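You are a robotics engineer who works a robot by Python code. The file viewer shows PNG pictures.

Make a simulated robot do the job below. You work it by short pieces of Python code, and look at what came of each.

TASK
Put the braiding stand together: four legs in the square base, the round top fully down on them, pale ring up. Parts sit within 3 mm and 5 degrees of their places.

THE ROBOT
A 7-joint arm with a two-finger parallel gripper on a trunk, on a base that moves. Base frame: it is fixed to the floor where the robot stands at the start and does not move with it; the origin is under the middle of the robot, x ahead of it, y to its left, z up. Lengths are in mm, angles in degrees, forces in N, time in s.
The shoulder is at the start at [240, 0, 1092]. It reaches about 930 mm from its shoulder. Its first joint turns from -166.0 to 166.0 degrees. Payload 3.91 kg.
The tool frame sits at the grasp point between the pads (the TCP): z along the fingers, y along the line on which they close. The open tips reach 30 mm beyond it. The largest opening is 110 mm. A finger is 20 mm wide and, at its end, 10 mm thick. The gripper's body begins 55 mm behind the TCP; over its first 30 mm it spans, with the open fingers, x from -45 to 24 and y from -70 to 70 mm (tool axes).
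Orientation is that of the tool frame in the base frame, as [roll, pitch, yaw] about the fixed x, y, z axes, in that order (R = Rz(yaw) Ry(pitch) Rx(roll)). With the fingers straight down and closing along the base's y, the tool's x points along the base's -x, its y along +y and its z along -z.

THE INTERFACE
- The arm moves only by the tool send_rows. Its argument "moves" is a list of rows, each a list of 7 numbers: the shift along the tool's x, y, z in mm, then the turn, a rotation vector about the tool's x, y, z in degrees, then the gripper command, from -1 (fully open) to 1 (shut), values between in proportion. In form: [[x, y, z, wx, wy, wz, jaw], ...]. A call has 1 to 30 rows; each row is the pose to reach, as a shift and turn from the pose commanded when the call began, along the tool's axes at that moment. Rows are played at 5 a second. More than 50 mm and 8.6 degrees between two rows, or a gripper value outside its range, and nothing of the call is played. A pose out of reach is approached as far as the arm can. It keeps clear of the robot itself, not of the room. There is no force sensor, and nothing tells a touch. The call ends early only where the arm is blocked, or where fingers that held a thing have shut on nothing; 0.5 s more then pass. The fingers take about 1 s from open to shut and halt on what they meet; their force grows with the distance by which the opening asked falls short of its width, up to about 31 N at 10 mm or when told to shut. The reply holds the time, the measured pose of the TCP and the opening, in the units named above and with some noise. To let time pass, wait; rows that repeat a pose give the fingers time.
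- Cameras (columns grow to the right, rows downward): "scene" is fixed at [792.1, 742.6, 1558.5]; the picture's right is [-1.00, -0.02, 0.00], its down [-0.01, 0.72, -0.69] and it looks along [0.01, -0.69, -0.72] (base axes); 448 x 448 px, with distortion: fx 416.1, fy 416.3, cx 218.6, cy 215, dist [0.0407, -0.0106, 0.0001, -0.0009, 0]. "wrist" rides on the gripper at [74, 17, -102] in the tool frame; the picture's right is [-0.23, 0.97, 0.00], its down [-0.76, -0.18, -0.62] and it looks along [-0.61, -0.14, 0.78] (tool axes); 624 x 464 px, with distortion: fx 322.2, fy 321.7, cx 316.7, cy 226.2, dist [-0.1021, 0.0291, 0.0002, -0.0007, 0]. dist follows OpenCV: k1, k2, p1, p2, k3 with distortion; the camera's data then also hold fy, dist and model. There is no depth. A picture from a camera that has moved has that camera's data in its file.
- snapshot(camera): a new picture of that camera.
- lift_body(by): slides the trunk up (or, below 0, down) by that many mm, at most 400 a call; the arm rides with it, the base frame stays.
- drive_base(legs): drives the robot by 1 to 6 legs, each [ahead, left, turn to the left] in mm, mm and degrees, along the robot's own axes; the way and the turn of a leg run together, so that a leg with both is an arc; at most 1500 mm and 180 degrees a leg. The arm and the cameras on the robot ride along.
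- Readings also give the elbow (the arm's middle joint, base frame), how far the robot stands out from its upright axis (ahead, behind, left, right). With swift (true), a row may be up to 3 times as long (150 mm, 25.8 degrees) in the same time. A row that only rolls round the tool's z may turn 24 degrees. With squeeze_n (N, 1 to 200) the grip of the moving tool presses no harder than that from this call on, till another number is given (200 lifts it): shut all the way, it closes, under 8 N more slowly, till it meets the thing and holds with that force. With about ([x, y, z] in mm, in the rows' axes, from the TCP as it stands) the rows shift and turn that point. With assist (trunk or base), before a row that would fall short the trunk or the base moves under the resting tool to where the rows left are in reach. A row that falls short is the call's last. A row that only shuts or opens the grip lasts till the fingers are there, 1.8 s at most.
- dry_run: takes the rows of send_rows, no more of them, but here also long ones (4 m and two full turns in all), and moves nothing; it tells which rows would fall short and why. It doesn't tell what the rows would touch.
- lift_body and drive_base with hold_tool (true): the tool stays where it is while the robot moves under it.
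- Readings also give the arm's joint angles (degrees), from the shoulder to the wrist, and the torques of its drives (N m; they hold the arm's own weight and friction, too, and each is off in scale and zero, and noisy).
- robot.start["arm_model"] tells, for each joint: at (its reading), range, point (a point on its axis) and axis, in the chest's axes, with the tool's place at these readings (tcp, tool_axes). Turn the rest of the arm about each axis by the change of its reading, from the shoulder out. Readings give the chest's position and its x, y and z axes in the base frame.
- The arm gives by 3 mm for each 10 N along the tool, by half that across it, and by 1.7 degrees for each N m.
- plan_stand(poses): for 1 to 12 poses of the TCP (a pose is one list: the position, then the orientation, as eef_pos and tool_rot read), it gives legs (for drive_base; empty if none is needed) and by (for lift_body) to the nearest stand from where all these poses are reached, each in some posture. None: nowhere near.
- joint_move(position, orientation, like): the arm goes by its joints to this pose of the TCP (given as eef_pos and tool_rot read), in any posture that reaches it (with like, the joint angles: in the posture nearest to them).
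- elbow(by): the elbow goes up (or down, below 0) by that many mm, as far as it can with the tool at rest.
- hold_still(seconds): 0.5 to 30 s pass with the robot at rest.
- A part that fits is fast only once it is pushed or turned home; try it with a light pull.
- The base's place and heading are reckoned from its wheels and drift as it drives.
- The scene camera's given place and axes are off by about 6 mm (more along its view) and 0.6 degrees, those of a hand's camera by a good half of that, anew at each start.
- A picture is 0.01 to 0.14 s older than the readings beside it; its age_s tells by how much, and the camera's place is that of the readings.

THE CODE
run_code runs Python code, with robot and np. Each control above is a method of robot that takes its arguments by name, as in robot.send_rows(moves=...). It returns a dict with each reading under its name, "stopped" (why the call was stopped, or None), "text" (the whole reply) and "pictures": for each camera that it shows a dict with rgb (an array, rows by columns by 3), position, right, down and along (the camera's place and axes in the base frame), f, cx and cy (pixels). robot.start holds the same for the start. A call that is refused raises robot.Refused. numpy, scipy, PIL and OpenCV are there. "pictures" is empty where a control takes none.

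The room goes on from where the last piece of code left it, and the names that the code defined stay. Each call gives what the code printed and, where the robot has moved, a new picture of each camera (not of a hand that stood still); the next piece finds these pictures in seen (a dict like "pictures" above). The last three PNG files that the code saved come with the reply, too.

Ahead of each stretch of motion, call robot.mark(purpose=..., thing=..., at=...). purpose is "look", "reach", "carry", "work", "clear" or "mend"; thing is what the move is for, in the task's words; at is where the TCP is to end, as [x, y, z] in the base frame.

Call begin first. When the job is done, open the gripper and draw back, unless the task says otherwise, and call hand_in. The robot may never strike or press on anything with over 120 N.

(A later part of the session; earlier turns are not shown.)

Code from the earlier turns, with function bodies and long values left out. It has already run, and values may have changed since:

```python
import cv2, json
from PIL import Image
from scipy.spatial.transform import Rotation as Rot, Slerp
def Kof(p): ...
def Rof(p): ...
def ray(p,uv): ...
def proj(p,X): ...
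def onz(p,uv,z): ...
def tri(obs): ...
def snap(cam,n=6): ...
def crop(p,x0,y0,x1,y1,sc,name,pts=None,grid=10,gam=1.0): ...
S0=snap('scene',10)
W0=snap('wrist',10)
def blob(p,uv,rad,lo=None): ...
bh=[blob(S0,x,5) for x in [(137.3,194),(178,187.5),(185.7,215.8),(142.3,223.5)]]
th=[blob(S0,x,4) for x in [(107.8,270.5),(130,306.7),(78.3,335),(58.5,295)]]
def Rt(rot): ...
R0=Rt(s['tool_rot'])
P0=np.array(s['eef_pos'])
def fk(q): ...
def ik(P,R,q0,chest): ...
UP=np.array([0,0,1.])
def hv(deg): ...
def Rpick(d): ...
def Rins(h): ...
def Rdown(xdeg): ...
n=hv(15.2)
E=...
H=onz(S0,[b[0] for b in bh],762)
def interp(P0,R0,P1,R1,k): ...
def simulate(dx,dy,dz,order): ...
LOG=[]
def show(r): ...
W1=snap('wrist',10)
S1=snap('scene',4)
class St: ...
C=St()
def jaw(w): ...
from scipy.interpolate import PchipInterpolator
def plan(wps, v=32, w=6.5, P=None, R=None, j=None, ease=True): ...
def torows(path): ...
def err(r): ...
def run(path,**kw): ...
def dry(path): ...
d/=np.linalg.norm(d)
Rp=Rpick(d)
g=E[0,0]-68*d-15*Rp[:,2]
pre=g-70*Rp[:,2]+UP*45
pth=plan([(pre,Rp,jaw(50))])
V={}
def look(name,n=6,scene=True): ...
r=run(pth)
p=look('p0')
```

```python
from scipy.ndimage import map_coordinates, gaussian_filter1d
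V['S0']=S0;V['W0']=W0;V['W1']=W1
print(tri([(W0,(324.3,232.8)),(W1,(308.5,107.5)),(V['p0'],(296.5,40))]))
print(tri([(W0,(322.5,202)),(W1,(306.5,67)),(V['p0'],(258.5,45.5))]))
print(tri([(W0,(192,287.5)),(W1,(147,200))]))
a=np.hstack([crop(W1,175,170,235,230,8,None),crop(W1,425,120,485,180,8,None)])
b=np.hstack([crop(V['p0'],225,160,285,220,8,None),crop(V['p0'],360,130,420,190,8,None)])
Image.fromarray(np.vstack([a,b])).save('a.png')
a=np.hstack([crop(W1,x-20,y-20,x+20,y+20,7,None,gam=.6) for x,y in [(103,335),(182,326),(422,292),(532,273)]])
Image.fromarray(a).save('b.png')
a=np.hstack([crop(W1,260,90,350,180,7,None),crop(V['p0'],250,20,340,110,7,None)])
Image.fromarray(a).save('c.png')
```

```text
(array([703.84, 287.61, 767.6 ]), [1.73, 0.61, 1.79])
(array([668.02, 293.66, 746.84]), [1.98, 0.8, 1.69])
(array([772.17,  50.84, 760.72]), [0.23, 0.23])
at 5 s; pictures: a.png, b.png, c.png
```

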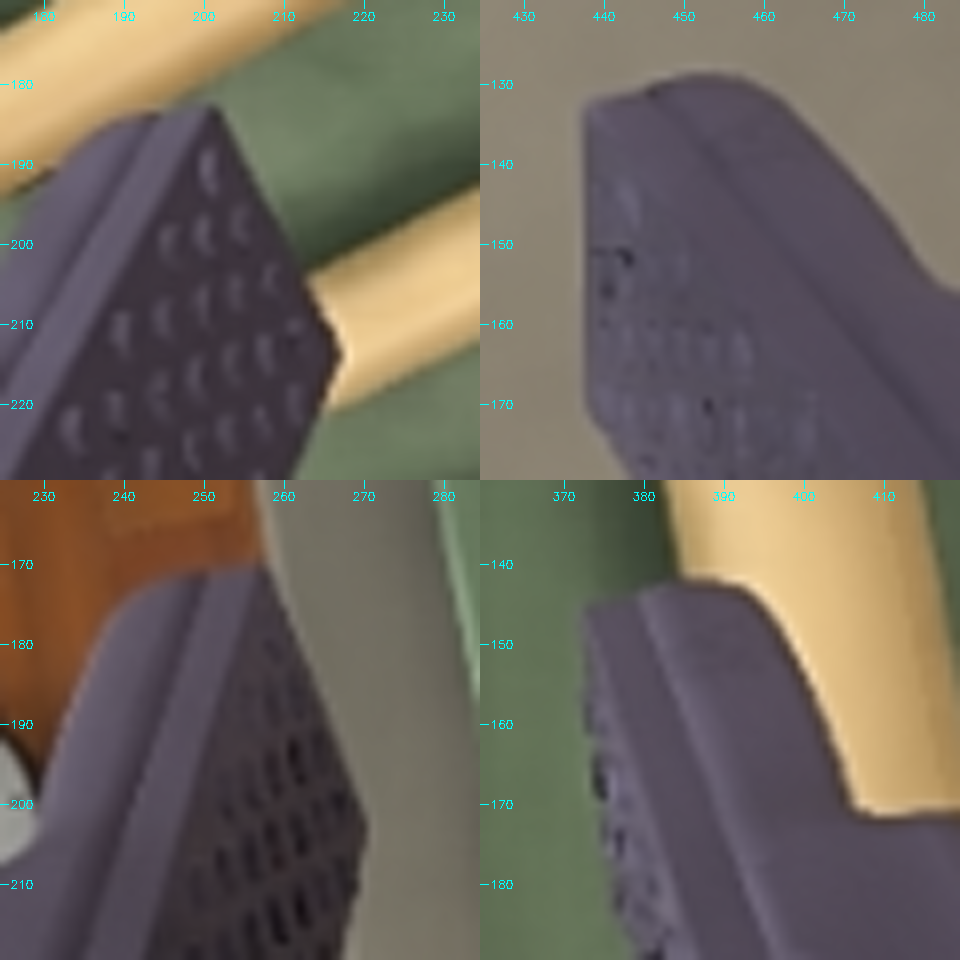

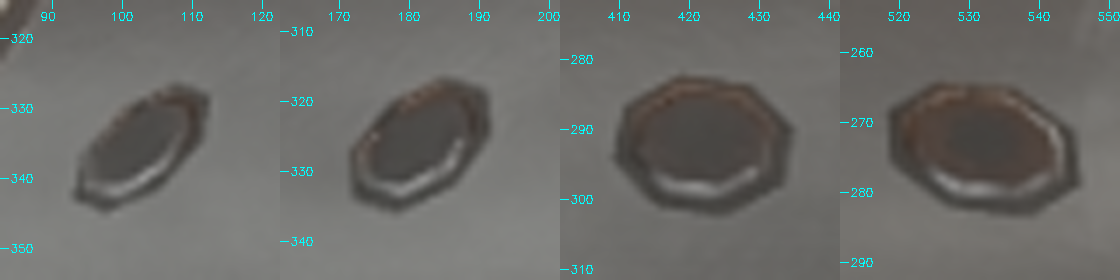

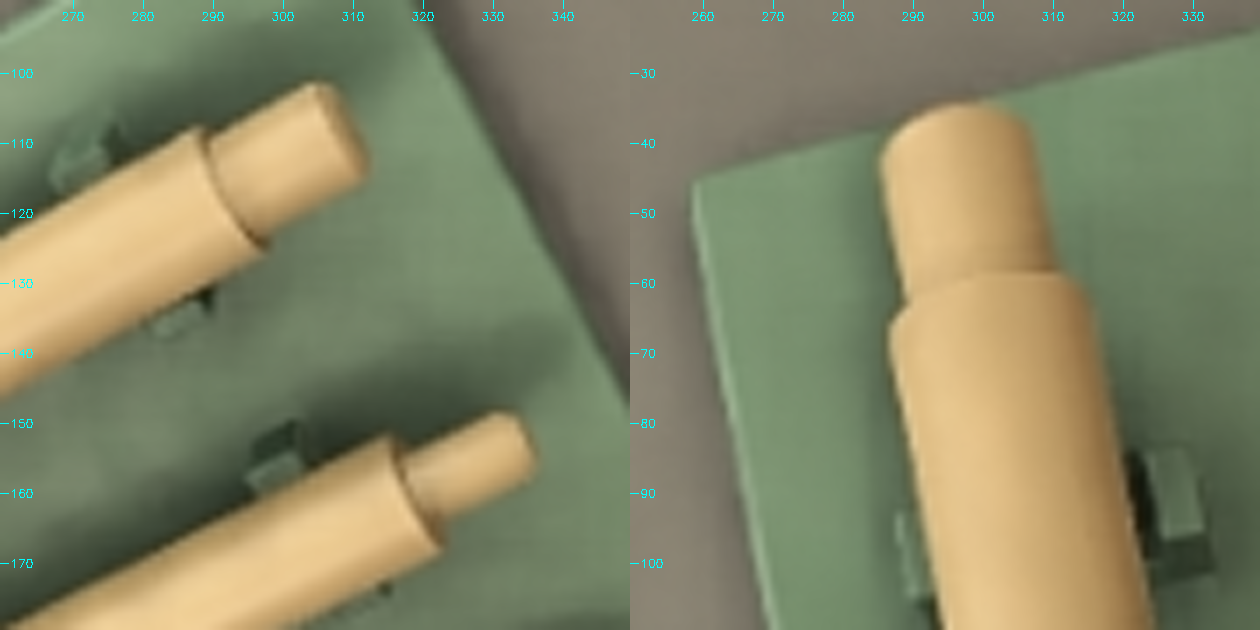

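```python
ph=np.radians(13.1);tl=np.radians(38.56)
_r=np.array([-np.sin(ph),np.cos(ph),0]);_a=np.array([-np.sin(tl)*np.cos(ph),-np.sin(tl)*np.sin(ph),np.cos(tl)])
HE_R=np.array([_r,np.cross(_a,_r),_a]);HE_t=np.array([74.3,17.3,-101.9])
W0['meas']=(P0,R0);W1['meas']=(np.array(LOG[0]['eef_pos']),Rt(LOG[0]['tool_rot']))
def rv(x): return cv2.Rodrigues(np.radians(np.array(x,float)))[0]
def toolpose0(p):
    if 'tp' not in p:
        R=Rof(p).T@HE_R;P=p['position']-R@HE_t
        p['tp']=((P+p['meas'][0])/2,Rot.from_matrix([R,p['meas'][1]]).mean().as_matrix())
    return p['tp']
X={};PR={}
def par(k,v,sig=None):
    X[k]=np.atleast_1d(np.array(v,float));PR[k]=(X[k].copy(),np.ones(len(X[k]))*(np.array(sig,float) if sig is not None else 100.))
par('he',np.zeros(6),[2.5,2.5,3,.4,.4,.4]);par('sc',np.zeros(6),[8,8,10,.7,.7,.7])
def isw(vn): return V[vn]['rgb'].shape[1]==624
def toolpose(X,vn):
    P,R=toolpose0(V[vn]);e=X.get('v'+vn)
    return (P,R) if e is None else (P+e[:3],rv(e[3:])@R)
def cam(X,vn):
    if vn=='tool': return HE_t+X['he'][:3],rv(X['he'][3:])@HE_R,W0
    p=V[vn]
    if isw(vn):
        P,R=toolpose(X,vn);return P+R@(HE_t+X['he'][:3]),rv(X['he'][3:])@HE_R@R.T,p
    return S0['position']+X['sc'][:3],rv(X['sc'][3:])@SR0,p
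SR0=Rof(S0)
def pj(X,vn,W):
    o,R,p=cam(X,vn);c=(np.reshape(W,(-1,3))-o)@R.T;z=np.maximum(c[:,2],1);x=c[:,0]/z;y=c[:,1]/z
    k1,k2,p1,p2,_=p['dist'];r2=x*x+y*y;f=1+k1*r2+k2*r2*r2
    return np.c_[p['f']*(x*f+2*p1*x*y+p2*(r2+2*x*x))+p['cx'],p['fy']*(y*f+p1*(r2+2*y*y)+2*p2*x*y)+p['cy']]
def cal(vn):
    o,R,p=cam(X,vn);q=dict(p);q['position']=o;q['right'],q['down'],q['along']=R;return q
def addview(vn,sig=(.35,.35,.35,.05,.05,.05)): par('v'+vn,np.zeros(6),sig)
addview('W0',(4,4,.5,.06,.06,.4));addview('W1');addview('p0')
OB={}
class Rec(dict):
    def __init__(s,d): super().__init__(d);s.used=set()
    def __getitem__(s,k): s.used.add(k);return super().__getitem__(k)
    def get(s,k,d=None): s.used.add(k);return super().get(k,d)
def solve(keys=None,obs=None,it=8,verbose=False):
    obs=list(OB) if obs is None else obs;keys=list(X) if keys is None else keys
    off={};N=0
    for k in keys: off[k]=N;N+=len(X[k])
    for _ in range(it):
        Hs=np.zeros((N,N));gr=np.zeros(N)
        for k in keys:
            sl=slice(off[k],off[k]+len(X[k]));Hs[sl,sl]+=np.diag(PR[k][1]**-2.);gr[sl]+=(X[k]-PR[k][0])/PR[k][1]**2
        for o in obs:
            f,wt=OB[o];rec=Rec(X);r0=f(rec)
            if len(r0)==0: continue
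            idx=[];J=[]
            for k in rec.used:
                if k in off:
                    for i in range(len(X[k])):
                        X[k][i]+=1e-3;J.append((f(X)-r0)/1e-3);X[k][i]-=1e-3;idx.append(off[k]+i)
            if not idx: continue
            J=np.array(J).T;w=wt/np.sqrt(1+(r0/1.5)**2)
            Hs[np.ix_(idx,idx)]+=J.T@(J*w[:,None]);gr[idx]+=J.T@(w*r0)
        dx=-np.linalg.solve(Hs,gr)
        for k in keys: X[k]+=dx[off[k]:off[k]+len(X[k])]
        if abs(dx).max()<5e-3: break
    sd=np.sqrt(np.diag(np.linalg.inv(Hs)));solve.sd={k:sd[off[k]:off[k]+len(X[k])] for k in keys}
    if verbose:
        for k in keys: print(k,X[k],'+-',solve.sd[k])
        print({o:(len(OB[o][0](X)),round(float(np.sqrt(np.mean(OB[o][0](X)**2))),2)) for o in obs if len(OB[o][0](X))})
def ptobs(name,vn,fn,uv,sig):
    uv=np.reshape(uv,(-1,2));OB[name]=(lambda X:((pj(X,vn,fn(X))-uv)/sig).ravel(),1.)
# legs: L,R,r1,l1,r2,l2,chamfer
par('lg',[240,10,8,22,6,22,1.2],[20,3,3,8,3,8,.7]);par('lz',[766,105.3])
SG=[1,-1,-1,1]
for i in range(4): par('l%d'%i,E[i].mean(0)[:2]+[-5,7])
def lying(i):
    def f(X):
        d=hv(X['lz'][1])*SG[i];c=np.r_[X['l%d'%i],X['lz'][0]];return c+d*X['lg'][0]/2,-d
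    return f
def lend(i,e): return lambda X:lying(i)(X)[0]+e*X['lg'][0]*lying(i)(X)[1]
for k,uv in enumerate([(260,318.7),(230.3,236.8),(207.5,240.5),(233.8,325),(184.3,245.2),(206.6,331.5),(179,338.2),(160.7,250)]): ptobs('t_s%d'%k,'S0',lend(k//2,k%2),uv,.7)
for vn,i,e,uv in [('W0',0,0,(324.3,232.8)),('W0',0,1,(192,287.5)),('W0',1,1,(342.8,259.8)),('W1',0,0,(309,107.5)),('W1',0,1,(147,200)),('W1',1,1,(334.5,152.5)),('W1',2,1,(356,190.5)),('W1',3,0,(374,223)),('W1',2,0,(205,258)),('W1',3,1,(231,281.5)),('p0',0,0,(295.5,41)),('p0',1,1,(376.5,20.5))]: ptobs('t_%s%d%d'%(vn,i,e),vn,lend(i,e),uv,1)
# mat: corner x,y,z, heading, length along n, width along -u
par('mat',[668,293,746,15.3,520,255])
def matc(X,ab):
    m=X['mat'];ab=np.reshape(ab,(-1,2));return m[:3]+ab[:,:1]*m[4]*hv(m[3])-ab[:,1:]*m[5]*hv(m[3]+90)
for k,(vn,ab,uv) in enumerate([('S0',(0,0),(276.5,327)),('S0',(0,1),(241,235.3)),('S0',(1,1),(45,273)),('S0',(1,0),(40,384.8)),('W0',(0,0),(322.5,202)),('W1',(0,0),(306.5,67.3)),('W1',(0,1),(127,178)),('p0',(0,0),(258.3,45.5))]): ptobs('m%d'%k,vn,lambda X,ab=ab:matc(X,ab),uv,.6)
# base: centre x,y,z, heading ; geometry: half spacing, half side, hole radius
par('b',[960,-52,770,15]);par('bg',[57,100,8.4])
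CS=np.array([(1,-1),(-1,-1),(-1,1),(1,1)],float)
def bpt(X,ab,key='b'):
    b=X[key];ab=np.reshape(ab,(-1,2));return b[:3]+ab[:,:1]*hv(b[3])+ab[:,1:]*hv(b[3]+90)
def holes(X,key='b'): return bpt(X,CS*X['bg'][0],key)
ptobs('bh','S0',holes,[b[0] for b in bh],.12)
par('t',[1065,260,788,-55]);ptobs('th','S0',lambda X:holes(X,'t')[[0,1,2,3]],[th[k][0] for k in (0,1,2,3)],.12)
# finger tips and screws
par('fg',[10,30,0,0],[.7,1,.7,.4]);par('scr',[24,-62,25,47])
ptobs('f1','tool',lambda X:[[a*X['fg'][0],b*(55+X['fg'][2]),X['fg'][1]] for a,b in [(1,-1),(-1,-1),(1,1),(-1,1)]],[(201.2,182),(217.5,214),(437.3,132),(437.5,170.5)],.6)
ptobs('f2','tool',lambda X:[[a*X['fg'][0],b*(25.95+X['fg'][2]+X['fg'][3]),X['fg'][1]] for a,b in [(1,-1),(-1,-1),(1,1)]],[(257.3,169.7),(270.6,203),(372.2,145.2)],.6)
ptobs('scr','tool',lambda X:[[X['scr'][0],y,X['scr'][1]] for y in (-X['scr'][3],-X['scr'][2],X['scr'][2],X['scr'][3])],[(102.7,335.7),(181.5,326.2),(421.9,292.2),(532.1,273.6)],.4)
solve(it=25,verbose=True)
```

```text
he [-0.54 -0.74 -0.97 -0.02  0.05 -0.07] +- [0.88 0.45 1.35 0.19 0.15 0.07]
sc [-3.91 -3.13  3.04  0.19 -0.24  0.13] +- [3.25 3.36 5.01 0.17 0.2  0.18]
vW0 [ 3.34  0.87  0.06 -0.   -0.01  0.03] +- [1.44 1.35 0.49 0.06 0.06 0.29]
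vW1 [-0.08 -0.03 -0.03  0.    0.01 -0.  ] +- [0.34 0.34 0.35 0.05 0.05 0.05]
vp0 [ 0.06  0.03 -0.01  0.   -0.   -0.  ] +- [0.34 0.35 0.35 0.05 0.05 0.05]
lg [238.3  10.    8.   22.    6.   22.    1.2] +- [1.45 3.   3.   8.   3.   8.   0.7 ]
lz [770.83 105.47] +- [1.33 0.23]
l0 [735.82 171.76] +- [0.83 0.96]
l1 [792.21 187.29] +- [0.97 1.07]
l2 [848.1  202.46] +- [1.38 1.24]
l3 [904.09 218.49] +- [1.61 1.29]
mat [668.67 292.79 750.71  15.48 481.16 268.41] +- [0.63 0.7  1.29 0.19 2.81 1.54]
b [954.   -52.42 769.63  15.18] +- [11.38 53.53 53.53  0.25]
bg [ 56.69 100.     8.4 ] +- [  3.84 100.   100.  ]
t [1059.53  258.07  786.79  -54.56] +- [18.43 32.57 52.38  0.24]
fg [ 9.77 30.18  0.61  0.2 ] +- [0.15 0.92 0.43 0.26]
scr [ 22.92 -63.42  25.25  46.05] +- [0.82 1.28 0.41 0.73]
{'t_s0': (2, 0.61), 't_s1': (2, 0.44), 't_s2': (2, 0.28), 't_s3': (2, 0.36), 't_s4': (2, 0.18), 't_s5': (2, 0.23), 't_s6': (2, 0.16), 't_s7': (2, 0.26), 't_W000': (2, 0.21), 't_W001': (2, 0.23), 't_W011': (2, 0.12), 't_W100': (2, 0.25), 't_W101': (2, 0.19), 't_W111': (2, 0.21), 't_W121': (2, 0.47), 't_W130': (2, 0.33), 't_W120': (2, 0.68), 't_W131': (2, 0.05), 't_p000': (2, 0.44), 't_p011': (2, 0.16), 'm0': (2, 0.2), 'm1': (2, 0.67), 'm2': (2, 0.26), 'm3': (2, 0.42), 'm4': (2, 0.22), 'm5': (2, 0.47), 'm6': (2, 0.18), 'm7': (2, 0.03), 'bh': (8, 0.22), 'th': (8, 0.39), 'f1': (8, 0.21), 'f2': (6, 0.25), 'scr': (8, 0.09)}
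at 5 s; pictures: none, as the robot has not moved
```

```python
def samp(p,uv):
    sh=uv.shape[:-1];uv=uv.reshape(-1,2)
    return np.stack([map_coordinates(p['rgb'][...,c].astype(float),[uv[:,1],uv[:,0]],order=1,mode='nearest') for c in range(3)],-1).reshape(*sh,3)
def findedges(p,uv,nr,rng,ok,disc=None,dd=2.):
    ts=np.arange(-rng-3,rng+3.01,.25);pr=samp(p,uv[:,None]+ts[None,:,None]*nr[:,None])
    out=np.full(len(uv),np.nan);Hh,Ww=p['rgb'].shape[:2];k=int(dd*4)
    G=gaussian_filter1d(pr,2.,axis=1,order=1)
    for i in range(len(uv)):
        if not(3<uv[i,0]<Ww-4 and 3<uv[i,1]<Hh-4): continue
        g=np.linalg.norm(G[i],axis=1) if disc is None else -G[i]@np.array(disc,float)
        m=12+np.argmax(g[12:-12])
        if m<=12 or m>=len(ts)-13 or g[m]<.8: continue
        if not ok(pr[i,m-k],pr[i,m+k]): continue
        w=np.clip(g[m-5:m+6]-.45*g[m],0,None);out[i]=(w*ts[m-5:m+6]).sum()/w.sum()
    return out
EP={}
def edgeobs(name,vn,fn,nr,rng,ok,disc=None,sig=.25,neff=25,dd=2.,keep=None):
    uv=pj(X,vn,fn(X));t=findedges(V[vn],uv,nr,rng,ok,disc,dd);m=~np.isnan(t)
    if keep is not None: m&=keep(uv)
    tg=(uv+t[:,None]*nr)[m];nn=nr[m];EP[name]=(vn,tg)
    if m.sum()<3: OB.pop(name,None);return 0
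    OB[name]=(lambda X:((pj(X,vn,fn(X)[m])-tg)*nn).sum(1)/sig,min(1.,neff/m.sum()));return int(m.sum())
def prof(X):
    L,R,r1,l1,r2,l2,c=X['lg']
    return np.array([(0,r1-c),(c,r1),(l1,r1),(l1,R),(L-l2,R),(L-l2,r2),(L-c,r2),(L,r2-c)])
def legpts(X,pose,i,j,ti,tj,t,ref):
    o,a=pose(X);e1=np.cross(a,ref);e1/=np.linalg.norm(e1);e2=np.cross(a,e1);pf=prof(X)
    f=lambda i,th:o+pf[i,:1]*a+pf[i,1:]*(np.cos(th)[:,None]*e1+np.sin(th)[:,None]*e2)
    return f(i,ti)*(1-t[:,None])+f(j,tj)*t[:,None]
def islegc(c): return c[0]>105 and c[0]-c[2]>48 and c[1]>.68*c[0] and c[0]>c[1]+15
def legok(a,b): return islegc(a) and not islegc(b) and b[1]>b[2]+5
def legobs(name,vn,pose,rng=3,ok=legok,disc=(1,-1,0),segs=(0,1,2),keep=None,sig=.25):
    o,a=pose(X);ref=np.eye(3)[np.argmin(abs(a))];co,cR,p=cam(X,vn);th=np.arange(120)*np.pi/60
    def nz(W): c=(W-co)@cR.T;return (c[:,:2]/np.maximum(c[:,2:],1)*p['f']).astype(np.float32)
    hl=[]
    for ids in([0,1,2],[3,4],[5,6,7]):
        I=np.repeat(ids,120);T=np.tile(th,len(ids));q=nz(legpts(X,pose,I,I,T,T,0*T,ref));h=cv2.convexHull(q,returnPoints=False).ravel();hl.append((I[h],T[h],q[h]))
    cnt=[]
    for sidx in segs:
        I,T,q=hl[sidx];ln=np.linalg.norm(np.roll(q,-1,0)-q,axis=1);cs=np.r_[0,np.cumsum(ln)]
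        ss=np.arange(0,cs[-1],max(3.,cs[-1]/400) if sidx==1 else 1.);k=np.searchsorted(cs,ss,'right')-1;k2=(k+1)%len(q);t=(ss-cs[k])/ln[k]
        Q=nz(legpts(X,pose,I[k],I[k2],T[k],T[k2],t,ref))
        m=np.array([all(cv2.pointPolygonTest(hl[z][2],(float(x),float(y)),True)<-1.5 for z in range(3) if z!=sidx) for x,y in Q])&(abs(Q).max(1)<400)
        if m.sum()<3: OB.pop(name+'_%d'%sidx,None);continue
        ar=(I[k][m],I[k2][m],T[k][m],T[k2][m]);t=t[m]
        fn=lambda X,ar=ar,t=t:legpts(X,pose,*ar,t,ref)
        tg=pj(X,vn,legpts(X,pose,*ar,t+.01,ref))-pj(X,vn,fn(X));nr=np.c_[tg[:,1],-tg[:,0]];nr/=np.linalg.norm(nr,axis=1)[:,None]
        nr*=np.sign(np.median(((Q[m]-q.mean(0))*nr).sum(1)))
        cnt.append(edgeobs(name+'_%d'%sidx,vn,fn,nr,rng,ok,disc,neff=12,dd=2. if isw(vn) else 1.5,keep=keep,sig=sig))
    return cnt
def curveobs(name,vn,fn,ts,inside,rng,ok,disc=None,**kw):
    uv=pj(X,vn,fn(X,ts));W=fn(X,ts);co,cR,_=cam(X,vn);c=(W-co)@cR.T;m=(c[:,2]>10)&(abs(c[:,:2]).max(1)<1.3*c[:,2])
    if m.sum()<3: OB.pop(name,None);return 0
    ts=ts[m];uv=uv[m];W=W[m]
    tg=pj(X,vn,fn(X,ts+1e-3))-uv;nr=np.c_[tg[:,1],-tg[:,0]];nr/=np.linalg.norm(nr,axis=1)[:,None]
    nr*=np.sign(((uv-pj(X,vn,W+.01*(inside-W)))*nr).sum(1))[:,None]
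    return edgeobs(name,vn,lambda X:fn(X,ts),nr,rng,ok,disc,**kw)
def circ(c,r,t): return c+r*np.c_[np.cos(t),np.sin(t),0*t]
TT=np.arange(60)*np.pi/30
def iswood(c): return c[0]>60 and c[1]<.8*c[0] and c[0]>c[2]+20
def holeobs(vn,i,rng=3,key='b',rk=('bg',2),**kw):
    return curveobs('h%s%s%d'%(key,vn,i),vn,lambda X,t:circ(holes(X,key)[i],X[rk[0]][rk[1]],t),TT,holes(X,key)[i],rng,lambda a,b:a[0]<.65*b[0] and iswood(b) and not(islegc(b) and b[0]>185),(-1,-1,-1),neff=8,**kw)
def pts_of(vn): 
    l=[v[1] for k,v in EP.items() if v[0]==vn and k in OB];return np.vstack(l) if l else None
for it in range(3):
    for vn,ls in [('S0',range(4)),('W0',(0,1)),('W1',range(4)),('p0',range(4))]:
        for i in ls: legobs('e%s%d'%(vn,i),vn,lying(i))
    for k in [k for k in OB if k.startswith('t_')]: OB.pop(k)
    solve()
# base corners: top and bottom (table = mat - 3)
par('tz',[3],1.)
ptobs('bc','S0',lambda X:bpt(X,CS*X['bg'][1]),[(119.4,186.3),(190,174.8),(205.6,225.4),(126.8,239.8)],.4)
def bbot(X):
    W=bpt(X,CS[2:]*X['bg'][1]);W[:,2]=X['mat'][2]-X['tz'][0];return W
ptobs('bb','S0',bbot,[(205.8,231.9),(128.3,246.3)],.4)
ptobs('bw1','W1',lambda X:holes(X)[1],blob(W1,(103,292),6)[0],.7)
solve(verbose=True)
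crop(V['p0'],240,0,624,300,3,'a.png',pts_of('p0'),grid=40);crop(W1,90,60,420,310,4,'b.png',pts_of('W1'),grid=40)
```

```text
he [-0.43 -0.76 -1.1  -0.    0.03 -0.06] +- [0.53 0.25 1.2  0.06 0.07 0.06]
sc [-4.52 -4.53 -3.06  0.01 -0.23  0.18] +- [1.89 1.96 3.2  0.11 0.11 0.09]
vW0 [ 2.26  0.84  0.6  -0.04 -0.04  0.01] +- [0.83 0.64 0.41 0.05 0.05 0.07]
vW1 [-0.09 -0.04 -0.26 -0.    0.01  0.04] +- [0.33 0.32 0.3  0.04 0.04 0.04]
vp0 [ 0.08  0.04 -0.03  0.02  0.   -0.04] +- [0.33 0.32 0.32 0.05 0.05 0.04]
lg [238.83  10.5    7.99  20.53   5.97  19.78   2.17] +- [0.84 0.04 0.05 0.48 0.04 0.23 0.17]
lz [771.51 105.61] +- [0.84 0.08]
l0 [736.06 172.53] +- [0.36 0.54]
l1 [791.93 187.69] +- [0.47 0.53]
l2 [847.66 203.09] +- [0.62 0.53]
l3 [903.4  219.02] +- [0.8  0.54]
mat [668.74 292.63 751.12  15.49 477.87 267.8 ] +- [0.47 0.51 1.08 0.13 1.92 1.38]
b [951.79 -46.92 775.    15.27] +- [1.07 1.79 1.52 0.14]
bg [56.08 99.68  8.4 ] +- [  0.25   0.54 100.  ]
t [1055.86  260.03  790.93  -54.48] +- [1.55 1.68 2.72 0.13]
fg [ 9.78 30.14  0.65  0.18] +- [0.13 0.84 0.35 0.23]
scr [ 23.02 -63.56  25.25  46.05] +- [0.53 1.09 0.29 0.51]
tz [2.9] +- [0.93]
{'m0': (2, 0.47), 'm1': (2, 0.6), 'm2': (2, 0.06), 'm3': (2, 0.13), 'm4': (2, 0.72), 'm5': (2, 0.31), 'm6': (2, 0.24), 'm7': (2, 0.23), 'bh': (8, 0.33), 'th': (8, 0.58), 'f1': (8, 0.21), 'f2': (6, 0.25), 'scr': (8, 0.09), 'eS00_0': (20, 0.4), 'eS00_1': (48, 0.31), 'eS00_2': (10, 1.22), 'eS01_0': (14, 0.91), 'eS01_1': (47, 0.24), 'eS01_2': (16, 0.29), 'eS02_0': (14, 0.77), 'eS02_1': (49, 0.31), 'eS02_2': (16, 0.56), 'eS03_0': (20, 0.43), 'eS03_1': (50, 0.28), 'eS03_2': (10, 1.08), 'eW00_0': (35, 0.35), 'eW00_1': (84, 0.36), 'eW00_2': (18, 0.86), 'eW01_1': (27, 0.71), 'eW01_2': (28, 0.41), 'eW10_0': (50, 0.58), 'eW10_1': (103, 0.36), 'eW10_2':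 (24, 0.73), 'eW11_1': (78, 0.39), 'eW11_2': (39, 0.5), 'eW12_0': (28, 0.79), 'eW12_1': (94, 0.27), 'eW12_2': (35, 0.5), 'eW13_0': (38, 0.46), 'eW13_1': (88, 0.29), 'eW13_2': (21, 0.93), 'ep00_0': (72, 0.49), 'ep00_1': (140, 0.35), 'ep01_1': (84, 0.57), 'ep01_2': (63, 0.62), 'ep02_1': (161, 0.42), 'ep02_2': (43, 0.54), 'ep03_0': (9, 0.44), 'ep03_1': (205, 0.83), 'bc': (8, 0.69), 'bb': (4, 0.25), 'bw1': (2, 0.45)}
at 5 s; pictures: a.png, b.png
```

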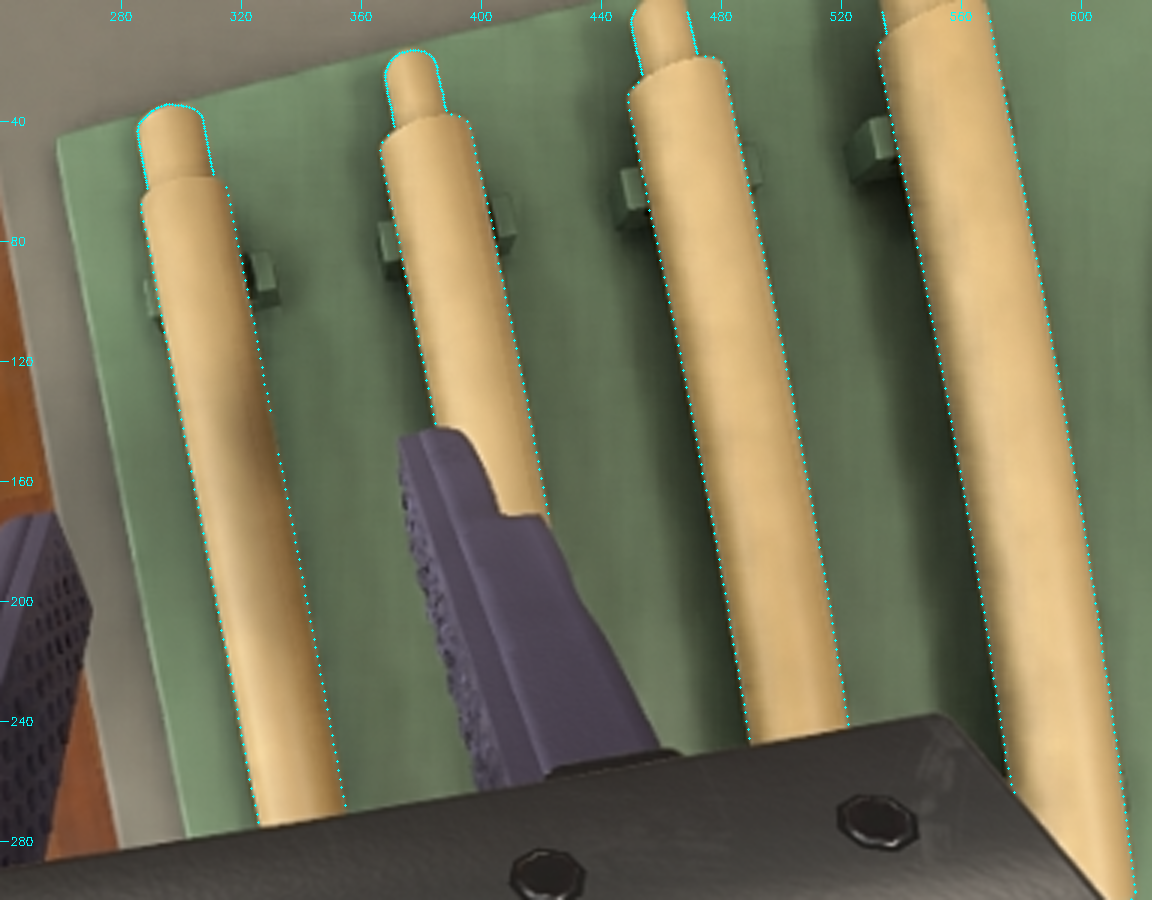

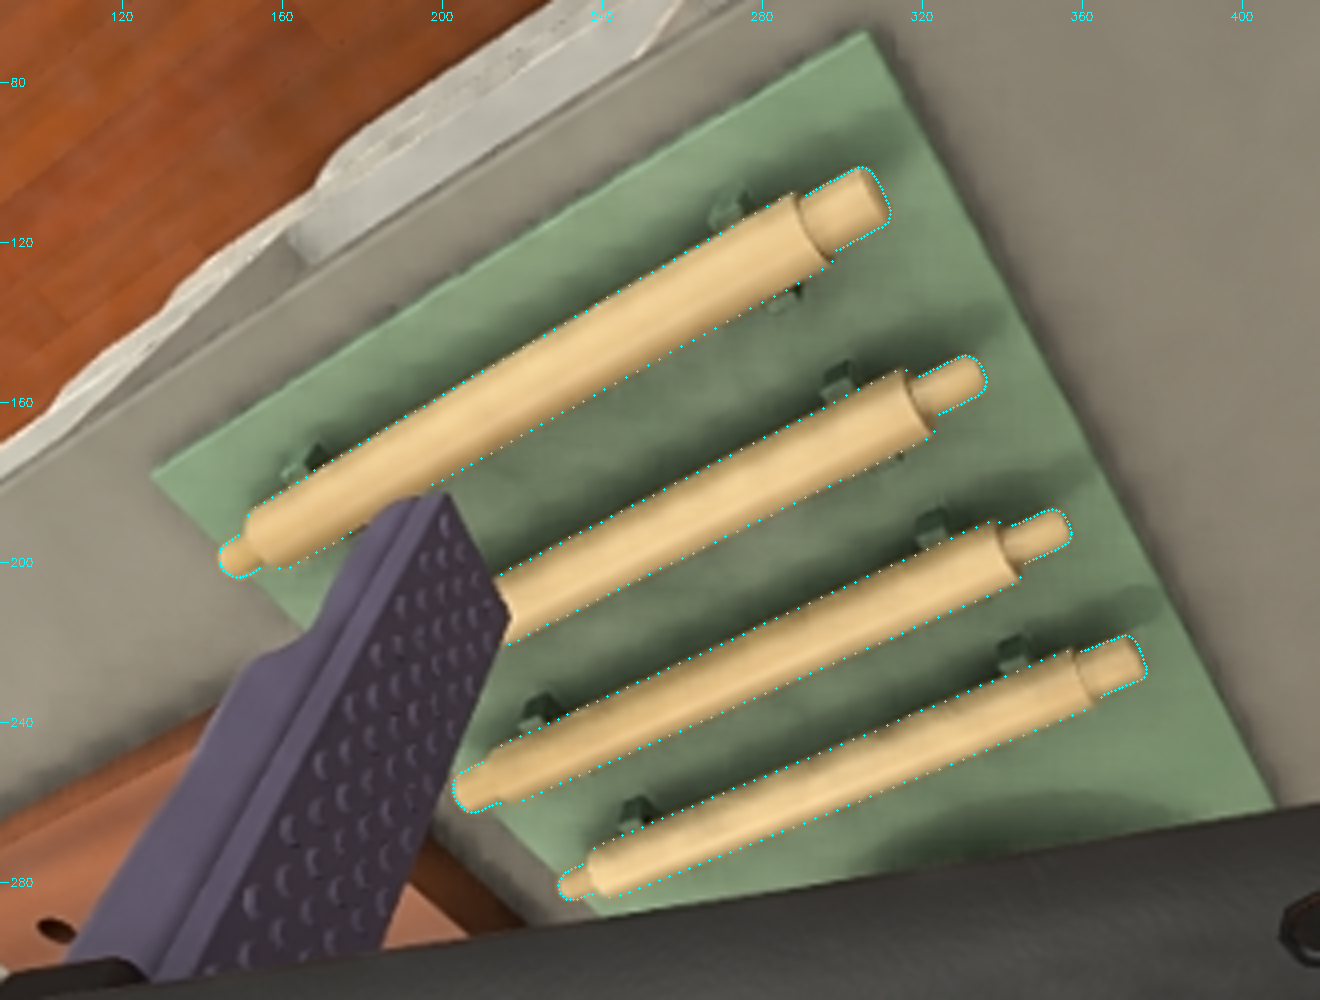

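```python
par('tg',[6.5,88,100,20])
for it in range(2):
    for i in range(4): holeobs('S0',i,rng=1.5,dd=1.5);holeobs('S0',i,rng=1.5,key='t',rk=('tg',0),dd=1.5)
    solve(['bg','tg','b','t'])
print('hole radii',X['bg'],X['tg'])
print('cradle from tip',(onz(cal('p0'),[(325,84),(328,96)],765)-lying(0)(X)[0])@lying(0)(X)[1])
LH=66;ZH=16.5
def grasp(i):
    o,a=lying(i)(X);R=Rpick(-a);return o+LH*a-ZH*R[:,2],R
g,Rp=grasp(0);print(g)
robot.mark(purpose='reach',thing='the first leg',at=g.tolist())
r=run(plan([(g-15*Rp[:,2]+UP*20,Rp,jaw(45)),(g,Rp,jaw(45))],v=24))
p=look('g0');addview('g0')
for it in range(3):
    for i in range(3): print(legobs('eg0%d'%i,'g0',lying(i),rng=5 if it==0 else 3),end='')
    solve()
for k in ('he','lg','lz','l0','b','bg','vg0'):print(k,X[k],solve.sd[k])
def intool(vn,pose):
    P,R=toolpose(X,vn);o,a=pose(X);return R.T@(o+LH*a-P),R.T@a
print(intool('g0',lying(0)))
crop(p,150,0,624,300,2.5 and 2,'a.png',pts_of('g0'),grid=40)
```

```text
hole radii [56.04 99.68  7.82] [  6.  88. 100.  20.]
cradle from tip [35.06 44.26]
[724.3  214.64 784.86]
stopped: None | {'clock': 7.0, 'eef_pos': [723.0, 214.5, 784.8], 'tool_rot': [-179.8, -36.0, 105.3], 'width': 45.1, 'joint angles': [-74.8, 99.3, 119.7, 125.5, -66.4, -94.1, 20.6], 'joint torques': [-0.21, 11.18, -8.84, 1.07, 0.43, -0.52, -0.07], 'elbow': [535.9, 317.9, 1132.1], 'robot x, y, heading': [169.2, -18.9, -0.0], 'chest position': [309.2, -20.7, 1091.4]}
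cmd [724.3  214.64 784.86] meas-cmd [-1.3  -0.14 -0.06] [-0.04  0.16 -0.19]
cam in cmd tool [  73.3    17.27 -101.92] [-0.6062, -0.1452, 0.782]
[118, 79, 0][0, 106, 109][0, 43, 36][117, 79, 0][0, 106, 110][0, 47, 37][117, 79, 0][0, 106, 110][0, 47, 37]he [-0.04 -0.58 -2.05 -0.    0.06 -0.07] [0.45 0.22 0.98 0.05 0.06 0.06]
lg [239.22  10.51   8.    20.36   5.98  19.83   2.11] [0.63 0.03 0.03 0.21 0.02 0.16 0.14]
lz [771.88 105.64] [0.75 0.07]
l0 [735.85 172.33] [0.28 0.49]
b [952.   -47.4  775.43  15.3 ] [0.85 1.63 1.47 0.12]
bg [56.14 99.87  7.83] [0.19 0.49 0.14]
vg0 [ 0.36 -0.05  0.15 -0.    0.02 -0.07] [0.25 0.24 0.29 0.05 0.04 0.04]
(array([ 0.66,  0.31, 16.37]), array([-0.81,  0.  , -0.59]))
at 7 s; pictures: scene, wrist, a.png
```

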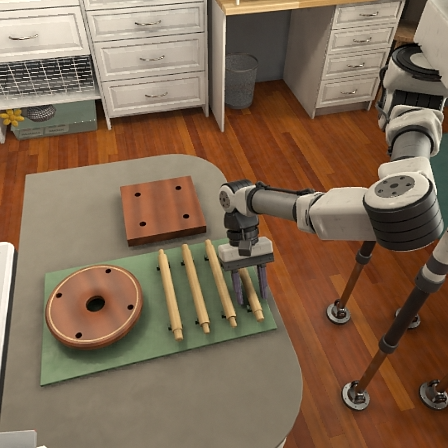

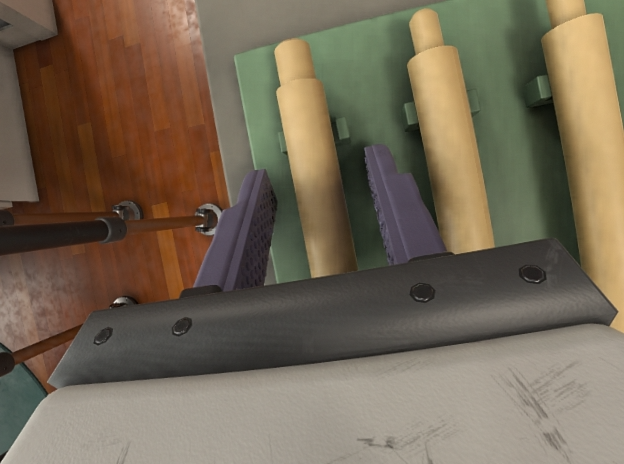

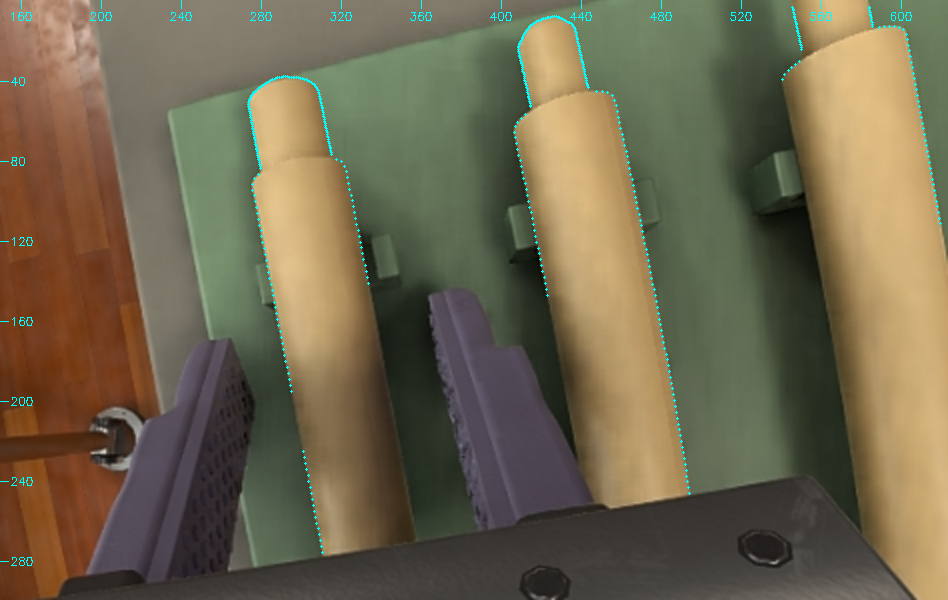

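```python
r=run([(C.P,C.R,1.)]);p=look('c0',scene=False);addview('c0')
def inhand(i,vn):
    def f(X):
        P,R=toolpose(X,vn);h=X['ih%s'%i]   # offsets along h, lateral, up ; tilts
        M=Rins(np.array([1.,0,0])).T
        a=rv([h[3],h[4],0])@UP
        return P+R@(np.array([0,0,ZH])+M@(h[:3]-LH*a)),R@M@a
    return f
def ihfrom(vn,pose):
    q,a=intool(vn,pose);M=Rins(np.array([1.,0,0]));a=M@a
    return np.r_[M@(q-[0,0,ZH]),-np.degrees(a[1]),np.degrees(a[0])]
h0=ihfrom('g0',lying(0));print('before',h0)
par('ih0',[h0[0],0,h0[2],0,h0[4]],[.7,.4,.7,.2,.7])
for it in range(3):
    legobs('ec00','c0',inhand(0,'c0'),rng=5 if it==0 else 3)
    for i in (1,2): legobs('ec0%d'%i,'c0',lying(i))
    solve()
print('after',X['ih0'],solve.sd['ih0'],X['he'],X['vc0'])
n=hv(X['b'][3]);u=hv(X['b'][3]+90)
def tiptool(i):
    h=X['ih%s'%i];M=Rins(np.array([1.,0,0])).T;a=rv([h[3],h[4],0])@UP
    return np.array([0,0,ZH])+M@(h[:3]-LH*a),M@a
def inspose(i,hi,gap,h=None):
    R=Rins(n if h is None else h);t,a=tiptool(i);c=np.cross(R@a,UP);R=Rot.from_rotvec(c).as_matrix()@R
    return holes(X)[hi]+UP*gap-R@t,R
def carry(i,hi,gap=14,mid=None):
    P1,R1=inspose(i,hi,gap);sl=Slerp([0,1],Rot.from_matrix([C.R,R1]))
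    m=(C.P+P1)/2 if mid is None else np.r_[mid,0.];m[2]=895
    return plan([(C.P+UP*40,C.R,1.),(m,sl(.55).as_matrix(),1.),(P1+UP*22,R1,1.),(P1,R1,1.)],v=30,w=7.5)
pth=carry(0,0);t,a=tiptool(0)
for P,R,j in pth: print(P,P+R@t,P+R@(t+239*a))
dry(pth);
```

```text
stopped: None | {'clock': 8.2, 'eef_pos': [723.3, 214.3, 785.3], 'tool_rot': [-179.8, -36.0, 105.3], 'width': 19.7, 'joint angles': [-74.8, 99.3, 119.7, 125.5, -66.4, -94.1, 20.6], 'joint torques': [-0.44, 10.97, -8.97, 1.14, 0.08, -0.63, -0.02], 'elbow': [535.9, 317.9, 1132.1], 'robot x, y, heading': [169.5, -18.7, -0.4], 'chest position': [309.3, -20.7, 1091.4]}
cmd [724.3  214.64 784.86] meas-cmd [-1.   -0.34  0.44] [-0.04  0.16 -0.19]
cam in cmd tool [  73.39   17.41 -102.47] [-0.6064, -0.1446, 0.7819]
before [-0.49  0.31 -0.45 -0.2  -0.02]
after [-0.25  0.04 -0.49 -0.15  0.08] [0.54 0.14 0.36 0.1  0.47] [ 0.08 -0.55 -2.47 -0.01  0.07 -0.08] [ 0.21  0.04  0.04  0.01  0.   -0.05]
[724.3  214.64 800.08] [703.66 287.98 787.08] [768.59  57.97 786.73]
[724.3  214.64 822.92] [703.66 287.98 809.92] [768.59  57.97 809.56]
[726.76 211.99 837.04] [702.69 283.18 818.97] [781.76  58.19 834.72]
[734.9  203.26 849.66] [707.61 271.48 825.66] [800.64  54.12 860.62]
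[747.7  189.51 860.92] [717.99 254.25 830.91] [822.55  46.46 885.79]
[764.13 171.87 870.74] [732.81 232.66 834.72] [846.31  36.23 909.92]
[783.15 151.45 879.02] [751.06 207.91 837.11] [870.75  24.45 932.68]
[803.7  129.39 885.68] [771.7  181.19 838.06] [894.74  12.08 953.75]
[824.74 106.8  890.62] [793.69 153.69 837.6 ] [917.18   0.1  972.8 ]
[845.22  84.8  893.75] [815.97 126.62 835.7 ] [937.   -10.55 989.51]
[864.11  64.51 894.98] [837.47 101.18 832.38] [ 953.16  -18.94 1003.57]
[883.66  43.53 894.95] [860.39  75.04 828.32] [ 967.97  -27.66 1015.41]
[907.33  18.11 894.75] [888.16  44.55 824.69] [ 984.97  -40.66 1025.91]
[932.88  -9.32 894.32] [918.44  12.21 821.5 ] [1002.01  -55.71 1034.87]
[957.96 -36.25 893.61] [948.83 -19.39 818.73] [1016.9   -70.5  1042.05]
[980.24 -60.18 892.54] [976.91 -47.65 816.34] [1027.47  -82.73 1047.28]
[997.39 -78.59 891.07] [1000.24  -70.02  814.3 ] [1031.58  -90.07 1050.39]
[1007.07  -88.98  889.12] [1016.4   -83.91  812.56] [1027.1   -90.21 1051.23]
[1008.38  -90.39  882.2 ] [1021.01  -86.86  806.02] [1021.01  -86.86 1045.02]
[1008.38  -90.39  865.95] [1021.01  -86.86  789.78] [1021.01  -86.86 1028.78]
every row is in reach
at 8 s; pictures: scene, wrist
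```

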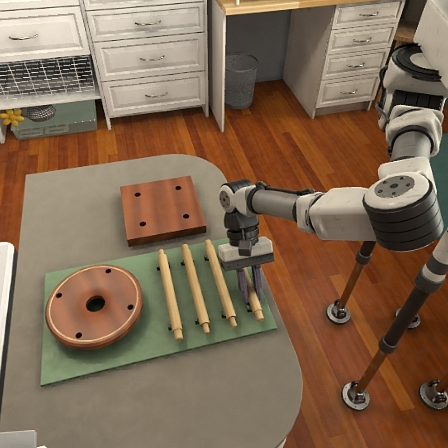

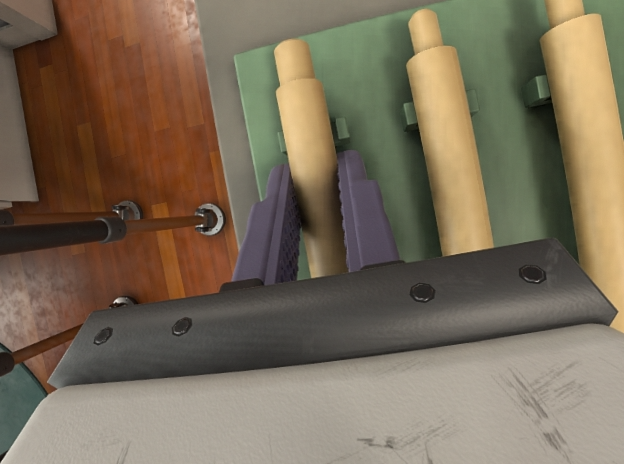

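```python
def vcam(P,R):
    q=dict(W0);q['position']=P+R@(HE_t+X['he'][:3]);q['right'],q['down'],q['along']=rv(X['he'][3:])@HE_R@R.T;return q
for k in range(9,20): print(k,proj(vcam(*pth[k][:2]),holes(X)).round().tolist())
robot.mark(purpose='carry',thing='the first leg',at=inspose(0,0,-20.4)[0].tolist())
r=run(pth);p=look('a0');addview('a0')
crop(p,200,0,624,200,3,'a.png',pj(X,'a0',np.vstack([circ(h,8.3,TT) for h in holes(X)[[0,3]]])),grid=40)
crop(V['sa0'],100,140,220,255,8,'b.png')
```

```text
9 [[286.0, 317.0], [188.0, 315.0], [224.0, 228.0], [332.0, 246.0]]
10 [[262.0, 286.0], [158.0, 277.0], [203.0, 182.0], [316.0, 212.0]]
11 [[242.0, 253.0], [128.0, 237.0], [186.0, 129.0], [307.0, 176.0]]
12 [[226.0, 214.0], [96.0, 184.0], [177.0, 54.0], [306.0, 131.0]]
13 [[216.0, 169.0], [65.0, 115.0], [183.0, -54.0], [319.0, 78.0]]
14 [[215.0, 119.0], [32.0, 20.0], [214.0, -245.0], [349.0, 19.0]]
15 [[225.0, 67.0], [-16.0, -140.0], [346.0, -1462.0], [397.0, -38.0]]
16 [[245.0, 18.0], [-223.0, -676.0], [9916.0, -38575.0], [459.0, -84.0]]
17 [[268.0, -18.0], [-1483.0, -4493.0], [637012.0, -1341028.0], [516.0, -104.0]]
18 [[278.0, -17.0], [-2173.0, -7729.0], [1567610.0, -2536434.0], [536.0, -86.0]]
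19 [[285.0, 17.0], [-827.0, -3185.0], [935591.0, -1269206.0], [543.0, -48.0]]
stopped: None | {'clock': 12.7, 'eef_pos': [1008.4, -91.6, 866.5], 'tool_rot': [179.6, 54.1, -165.2], 'width': 19.6, 'joint angles': [-42.7, 75.9, 96.5, 111.2, -20.5, -85.3, -87.4], 'joint torques': [-0.84, 11.9, -12.84, 2.63, 1.04, 0.0, 0.06], 'elbow': [688.6, 189.1, 1001.9], 'robot x, y, heading': [169.5, -18.7, -0.4], 'chest position': [309.3, -20.7, 1091.6]}
cmd [1008.38  -90.39  865.95] meas-cmd [ 0.02 -1.21  0.55] [ 0.08  0.01 -0.19]
cam in cmd tool [  74.32   16.78 -102.29] [-0.6067, -0.1441, 0.7818]
at 13 s; pictures: scene, wrist, a.png, b.png
```

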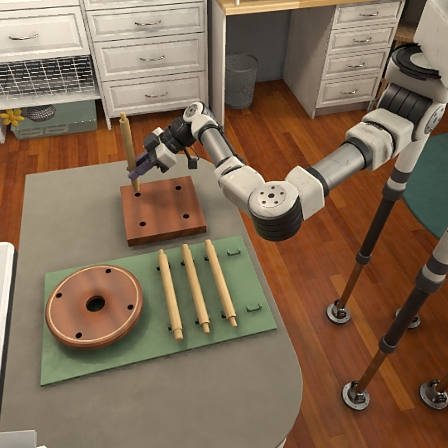

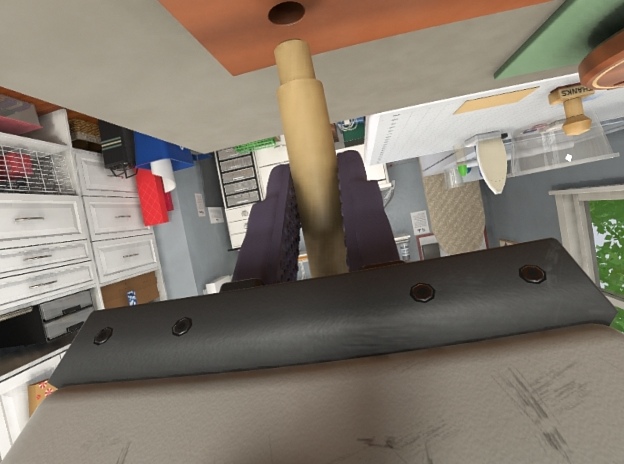

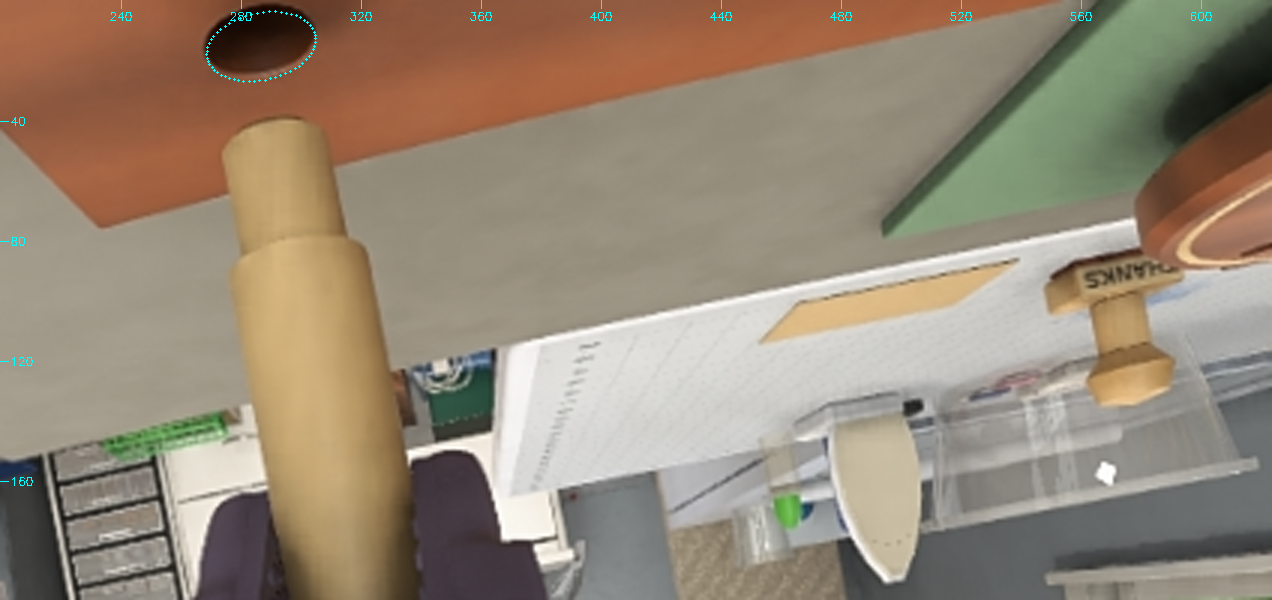

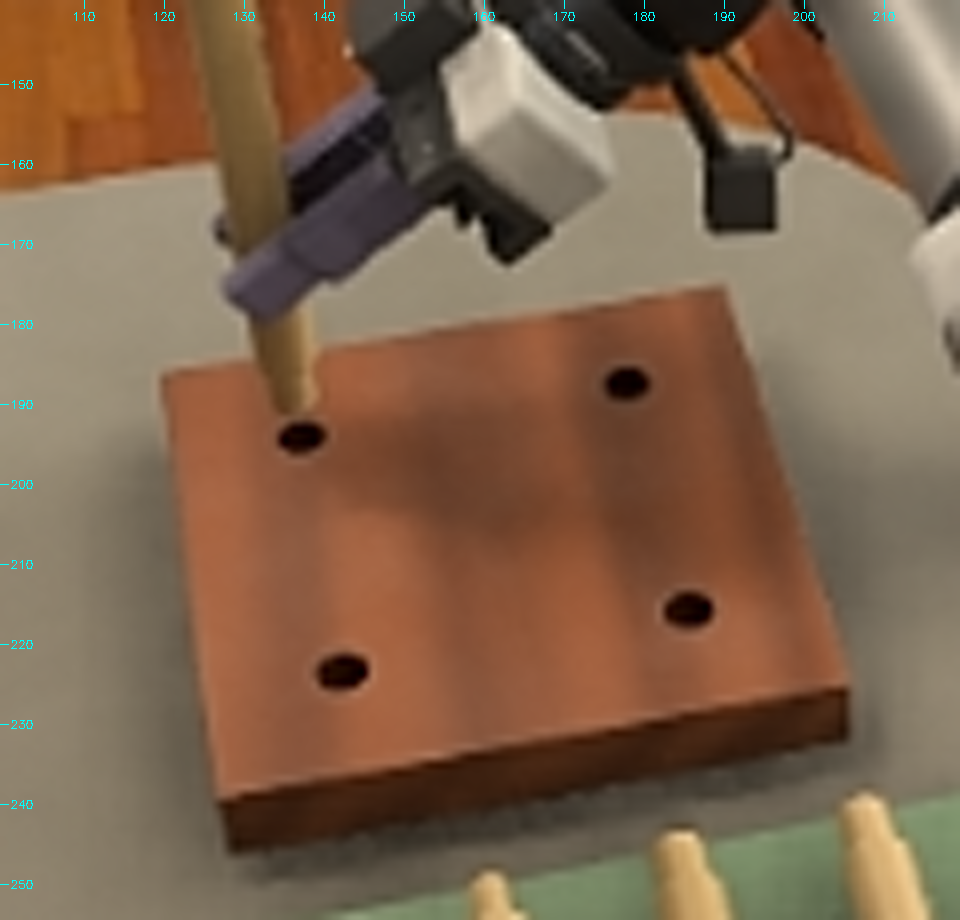

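```python
for k in [k for k in OB if k.startswith('hbS0') or k.startswith('htS0')]: OB.pop(k)
par('bo',[0.],2.);par('to',[0.],1.)
ptobs('bh','S0',lambda X:holes(X)+UP*X['bo'][0],[b[0] for b in bh],.12)
ptobs('th','S0',lambda X:holes(X,'t')+UP*X['to'][0],[t_[0] for t_ in th],.12)
ptobs('bw1','W1',lambda X:holes(X)[1]+UP*X['bo'][0],blob(W1,(103,292),6)[0],.7)
def isbase(c): return c[0]>70 and c[1]<.72*c[0]
def isgrey(c): return c[1]>.85*c[0] and c[2]>.7*c[0] and c[2]<c[1] and c[0]>60
def baseobs(vn,sides,rng=3,key='b',ok=None,disc=(1,-1,0)):
    return [curveobs('be%s%d'%(vn,k),vn,lambda X,t,k=k:bpt(X,(CS[k]*(1-t[:,None])+CS[(k+1)%4]*t[:,None])*X['bg'][1],key),np.linspace(.02,.98,100),X[key][:3],rng,ok or (lambda a,b:isbase(a) and isgrey(b)),disc,neff=12) for k in sides]
def isleg2(c): return c[0]>70 and c[2]<.66*c[0] and .72*c[0]<c[1]<.93*c[0]
def legok2(a,b): return isleg2(a) and not isleg2(b) and not(b[2]>b[1] and b[0]>b[1]) and b.max()>60
X['bg'][2]=9.;PR['bg'][0][2]=9.
ptobs('m8','a0',lambda X:matc(X,(1,1)),(494.3,79),.7)
for it in range(3):
    rg=5 if it==0 else 2.5
    print(baseobs('a0',(0,3),rg),baseobs('S0',(0,1,3),2),baseobs('S0',(2,),2,ok=lambda a,b:True,disc=(1,1,1)),holeobs('a0',0,rg) if it else 0,
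      legobs('ea00','a0',inhand(0,'a0'),2.5,legok2,None),legobs('esa00','sa0',inhand(0,'a0'),1.5,legok2,None,sig=.4))
    solve()
for k in ('he','sc','lg','lz','b','bg','bo','ih0','va0','t'):print(k,X[k],solve.sd[k])
print({o:round(float(np.sqrt(np.mean(OB[o][0](X)**2))),2) for o in OB if 'a0' in o or 'c00' in o or o.startswith('b') or o[0]=='m'})
o,a=inhand(0,'a0')(X);print('tip-hole',o-holes(X)[0],'tilt',np.degrees(a[:2]))
crop(V['a0'],225,0,345,100,9,'a.png',pts_of('a0'));crop(V['sa0'],100,105,170,205,9,'b.png',pts_of('sa0'))
```

```text
[37, 81] [100, 100, 100] [100] 0 [114, 61, 0] [3, 25, 6]
[36, 79] [100, 100, 100] [100] 48 [115, 61, 0] [0, 23, 7]
[36, 79] [100, 100, 100] [100] 49 [114, 61, 0] [0, 24, 7]
he [ 0.01 -0.66 -2.18 -0.02  0.04 -0.06] [0.29 0.18 0.41 0.04 0.05 0.04]
sc [-5.38 -4.62 -0.62  0.08 -0.19  0.2 ] [1.57 1.08 1.51 0.08 0.09 0.07]
lg [238.85  10.49   8.    20.24   5.97  19.79   2.02] [0.36 0.02 0.02 0.15 0.02 0.13 0.12]
lz [772.15 105.66] [0.45 0.05]
b [951.84 -47.65 774.87  15.27] [0.41 0.36 0.45 0.08]
bg [ 56.14 100.05   8.32] [0.11 0.14 0.06]
bo [0.17] [0.28]
ih0 [-0.06  0.1  -0.62 -0.26 -0.28] [0.39 0.12 0.32 0.06 0.19]
va0 [ 0.05 -0.    0.   -0.03 -0.01  0.01] [0.33 0.33 0.32 0.04 0.05 0.05]
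t [1055.84  260.37  791.88  -54.45] [0.74 1.27 2.29 0.11]
{'m0': 0.48, 'm1': 0.66, 'm2': 0.2, 'm3': 0.21, 'm4': 0.71, 'm5': 0.31, 'm6': 0.28, 'm7': 0.18, 'bh': 0.37, 'bc': 0.64, 'bb': 0.38, 'bw1': 0.56, 'ec00_0': 1.02, 'ec00_1': 0.7, 'm8': 0.33, 'bea00': 0.14, 'bea03': 0.12, 'beS00': 0.3, 'beS01': 0.47, 'beS03': 0.38, 'beS02': 0.44, 'ea00_0': 2.8, 'ea00_1': 1.29, 'esa00_1': 0.87, 'esa00_2': 1.48, 'hba00': 0.98}
tip-hole [ 0.84 -0.79 15.15] tilt [-0.37 -0.04]
at 13 s; pictures: a.png, b.png
```

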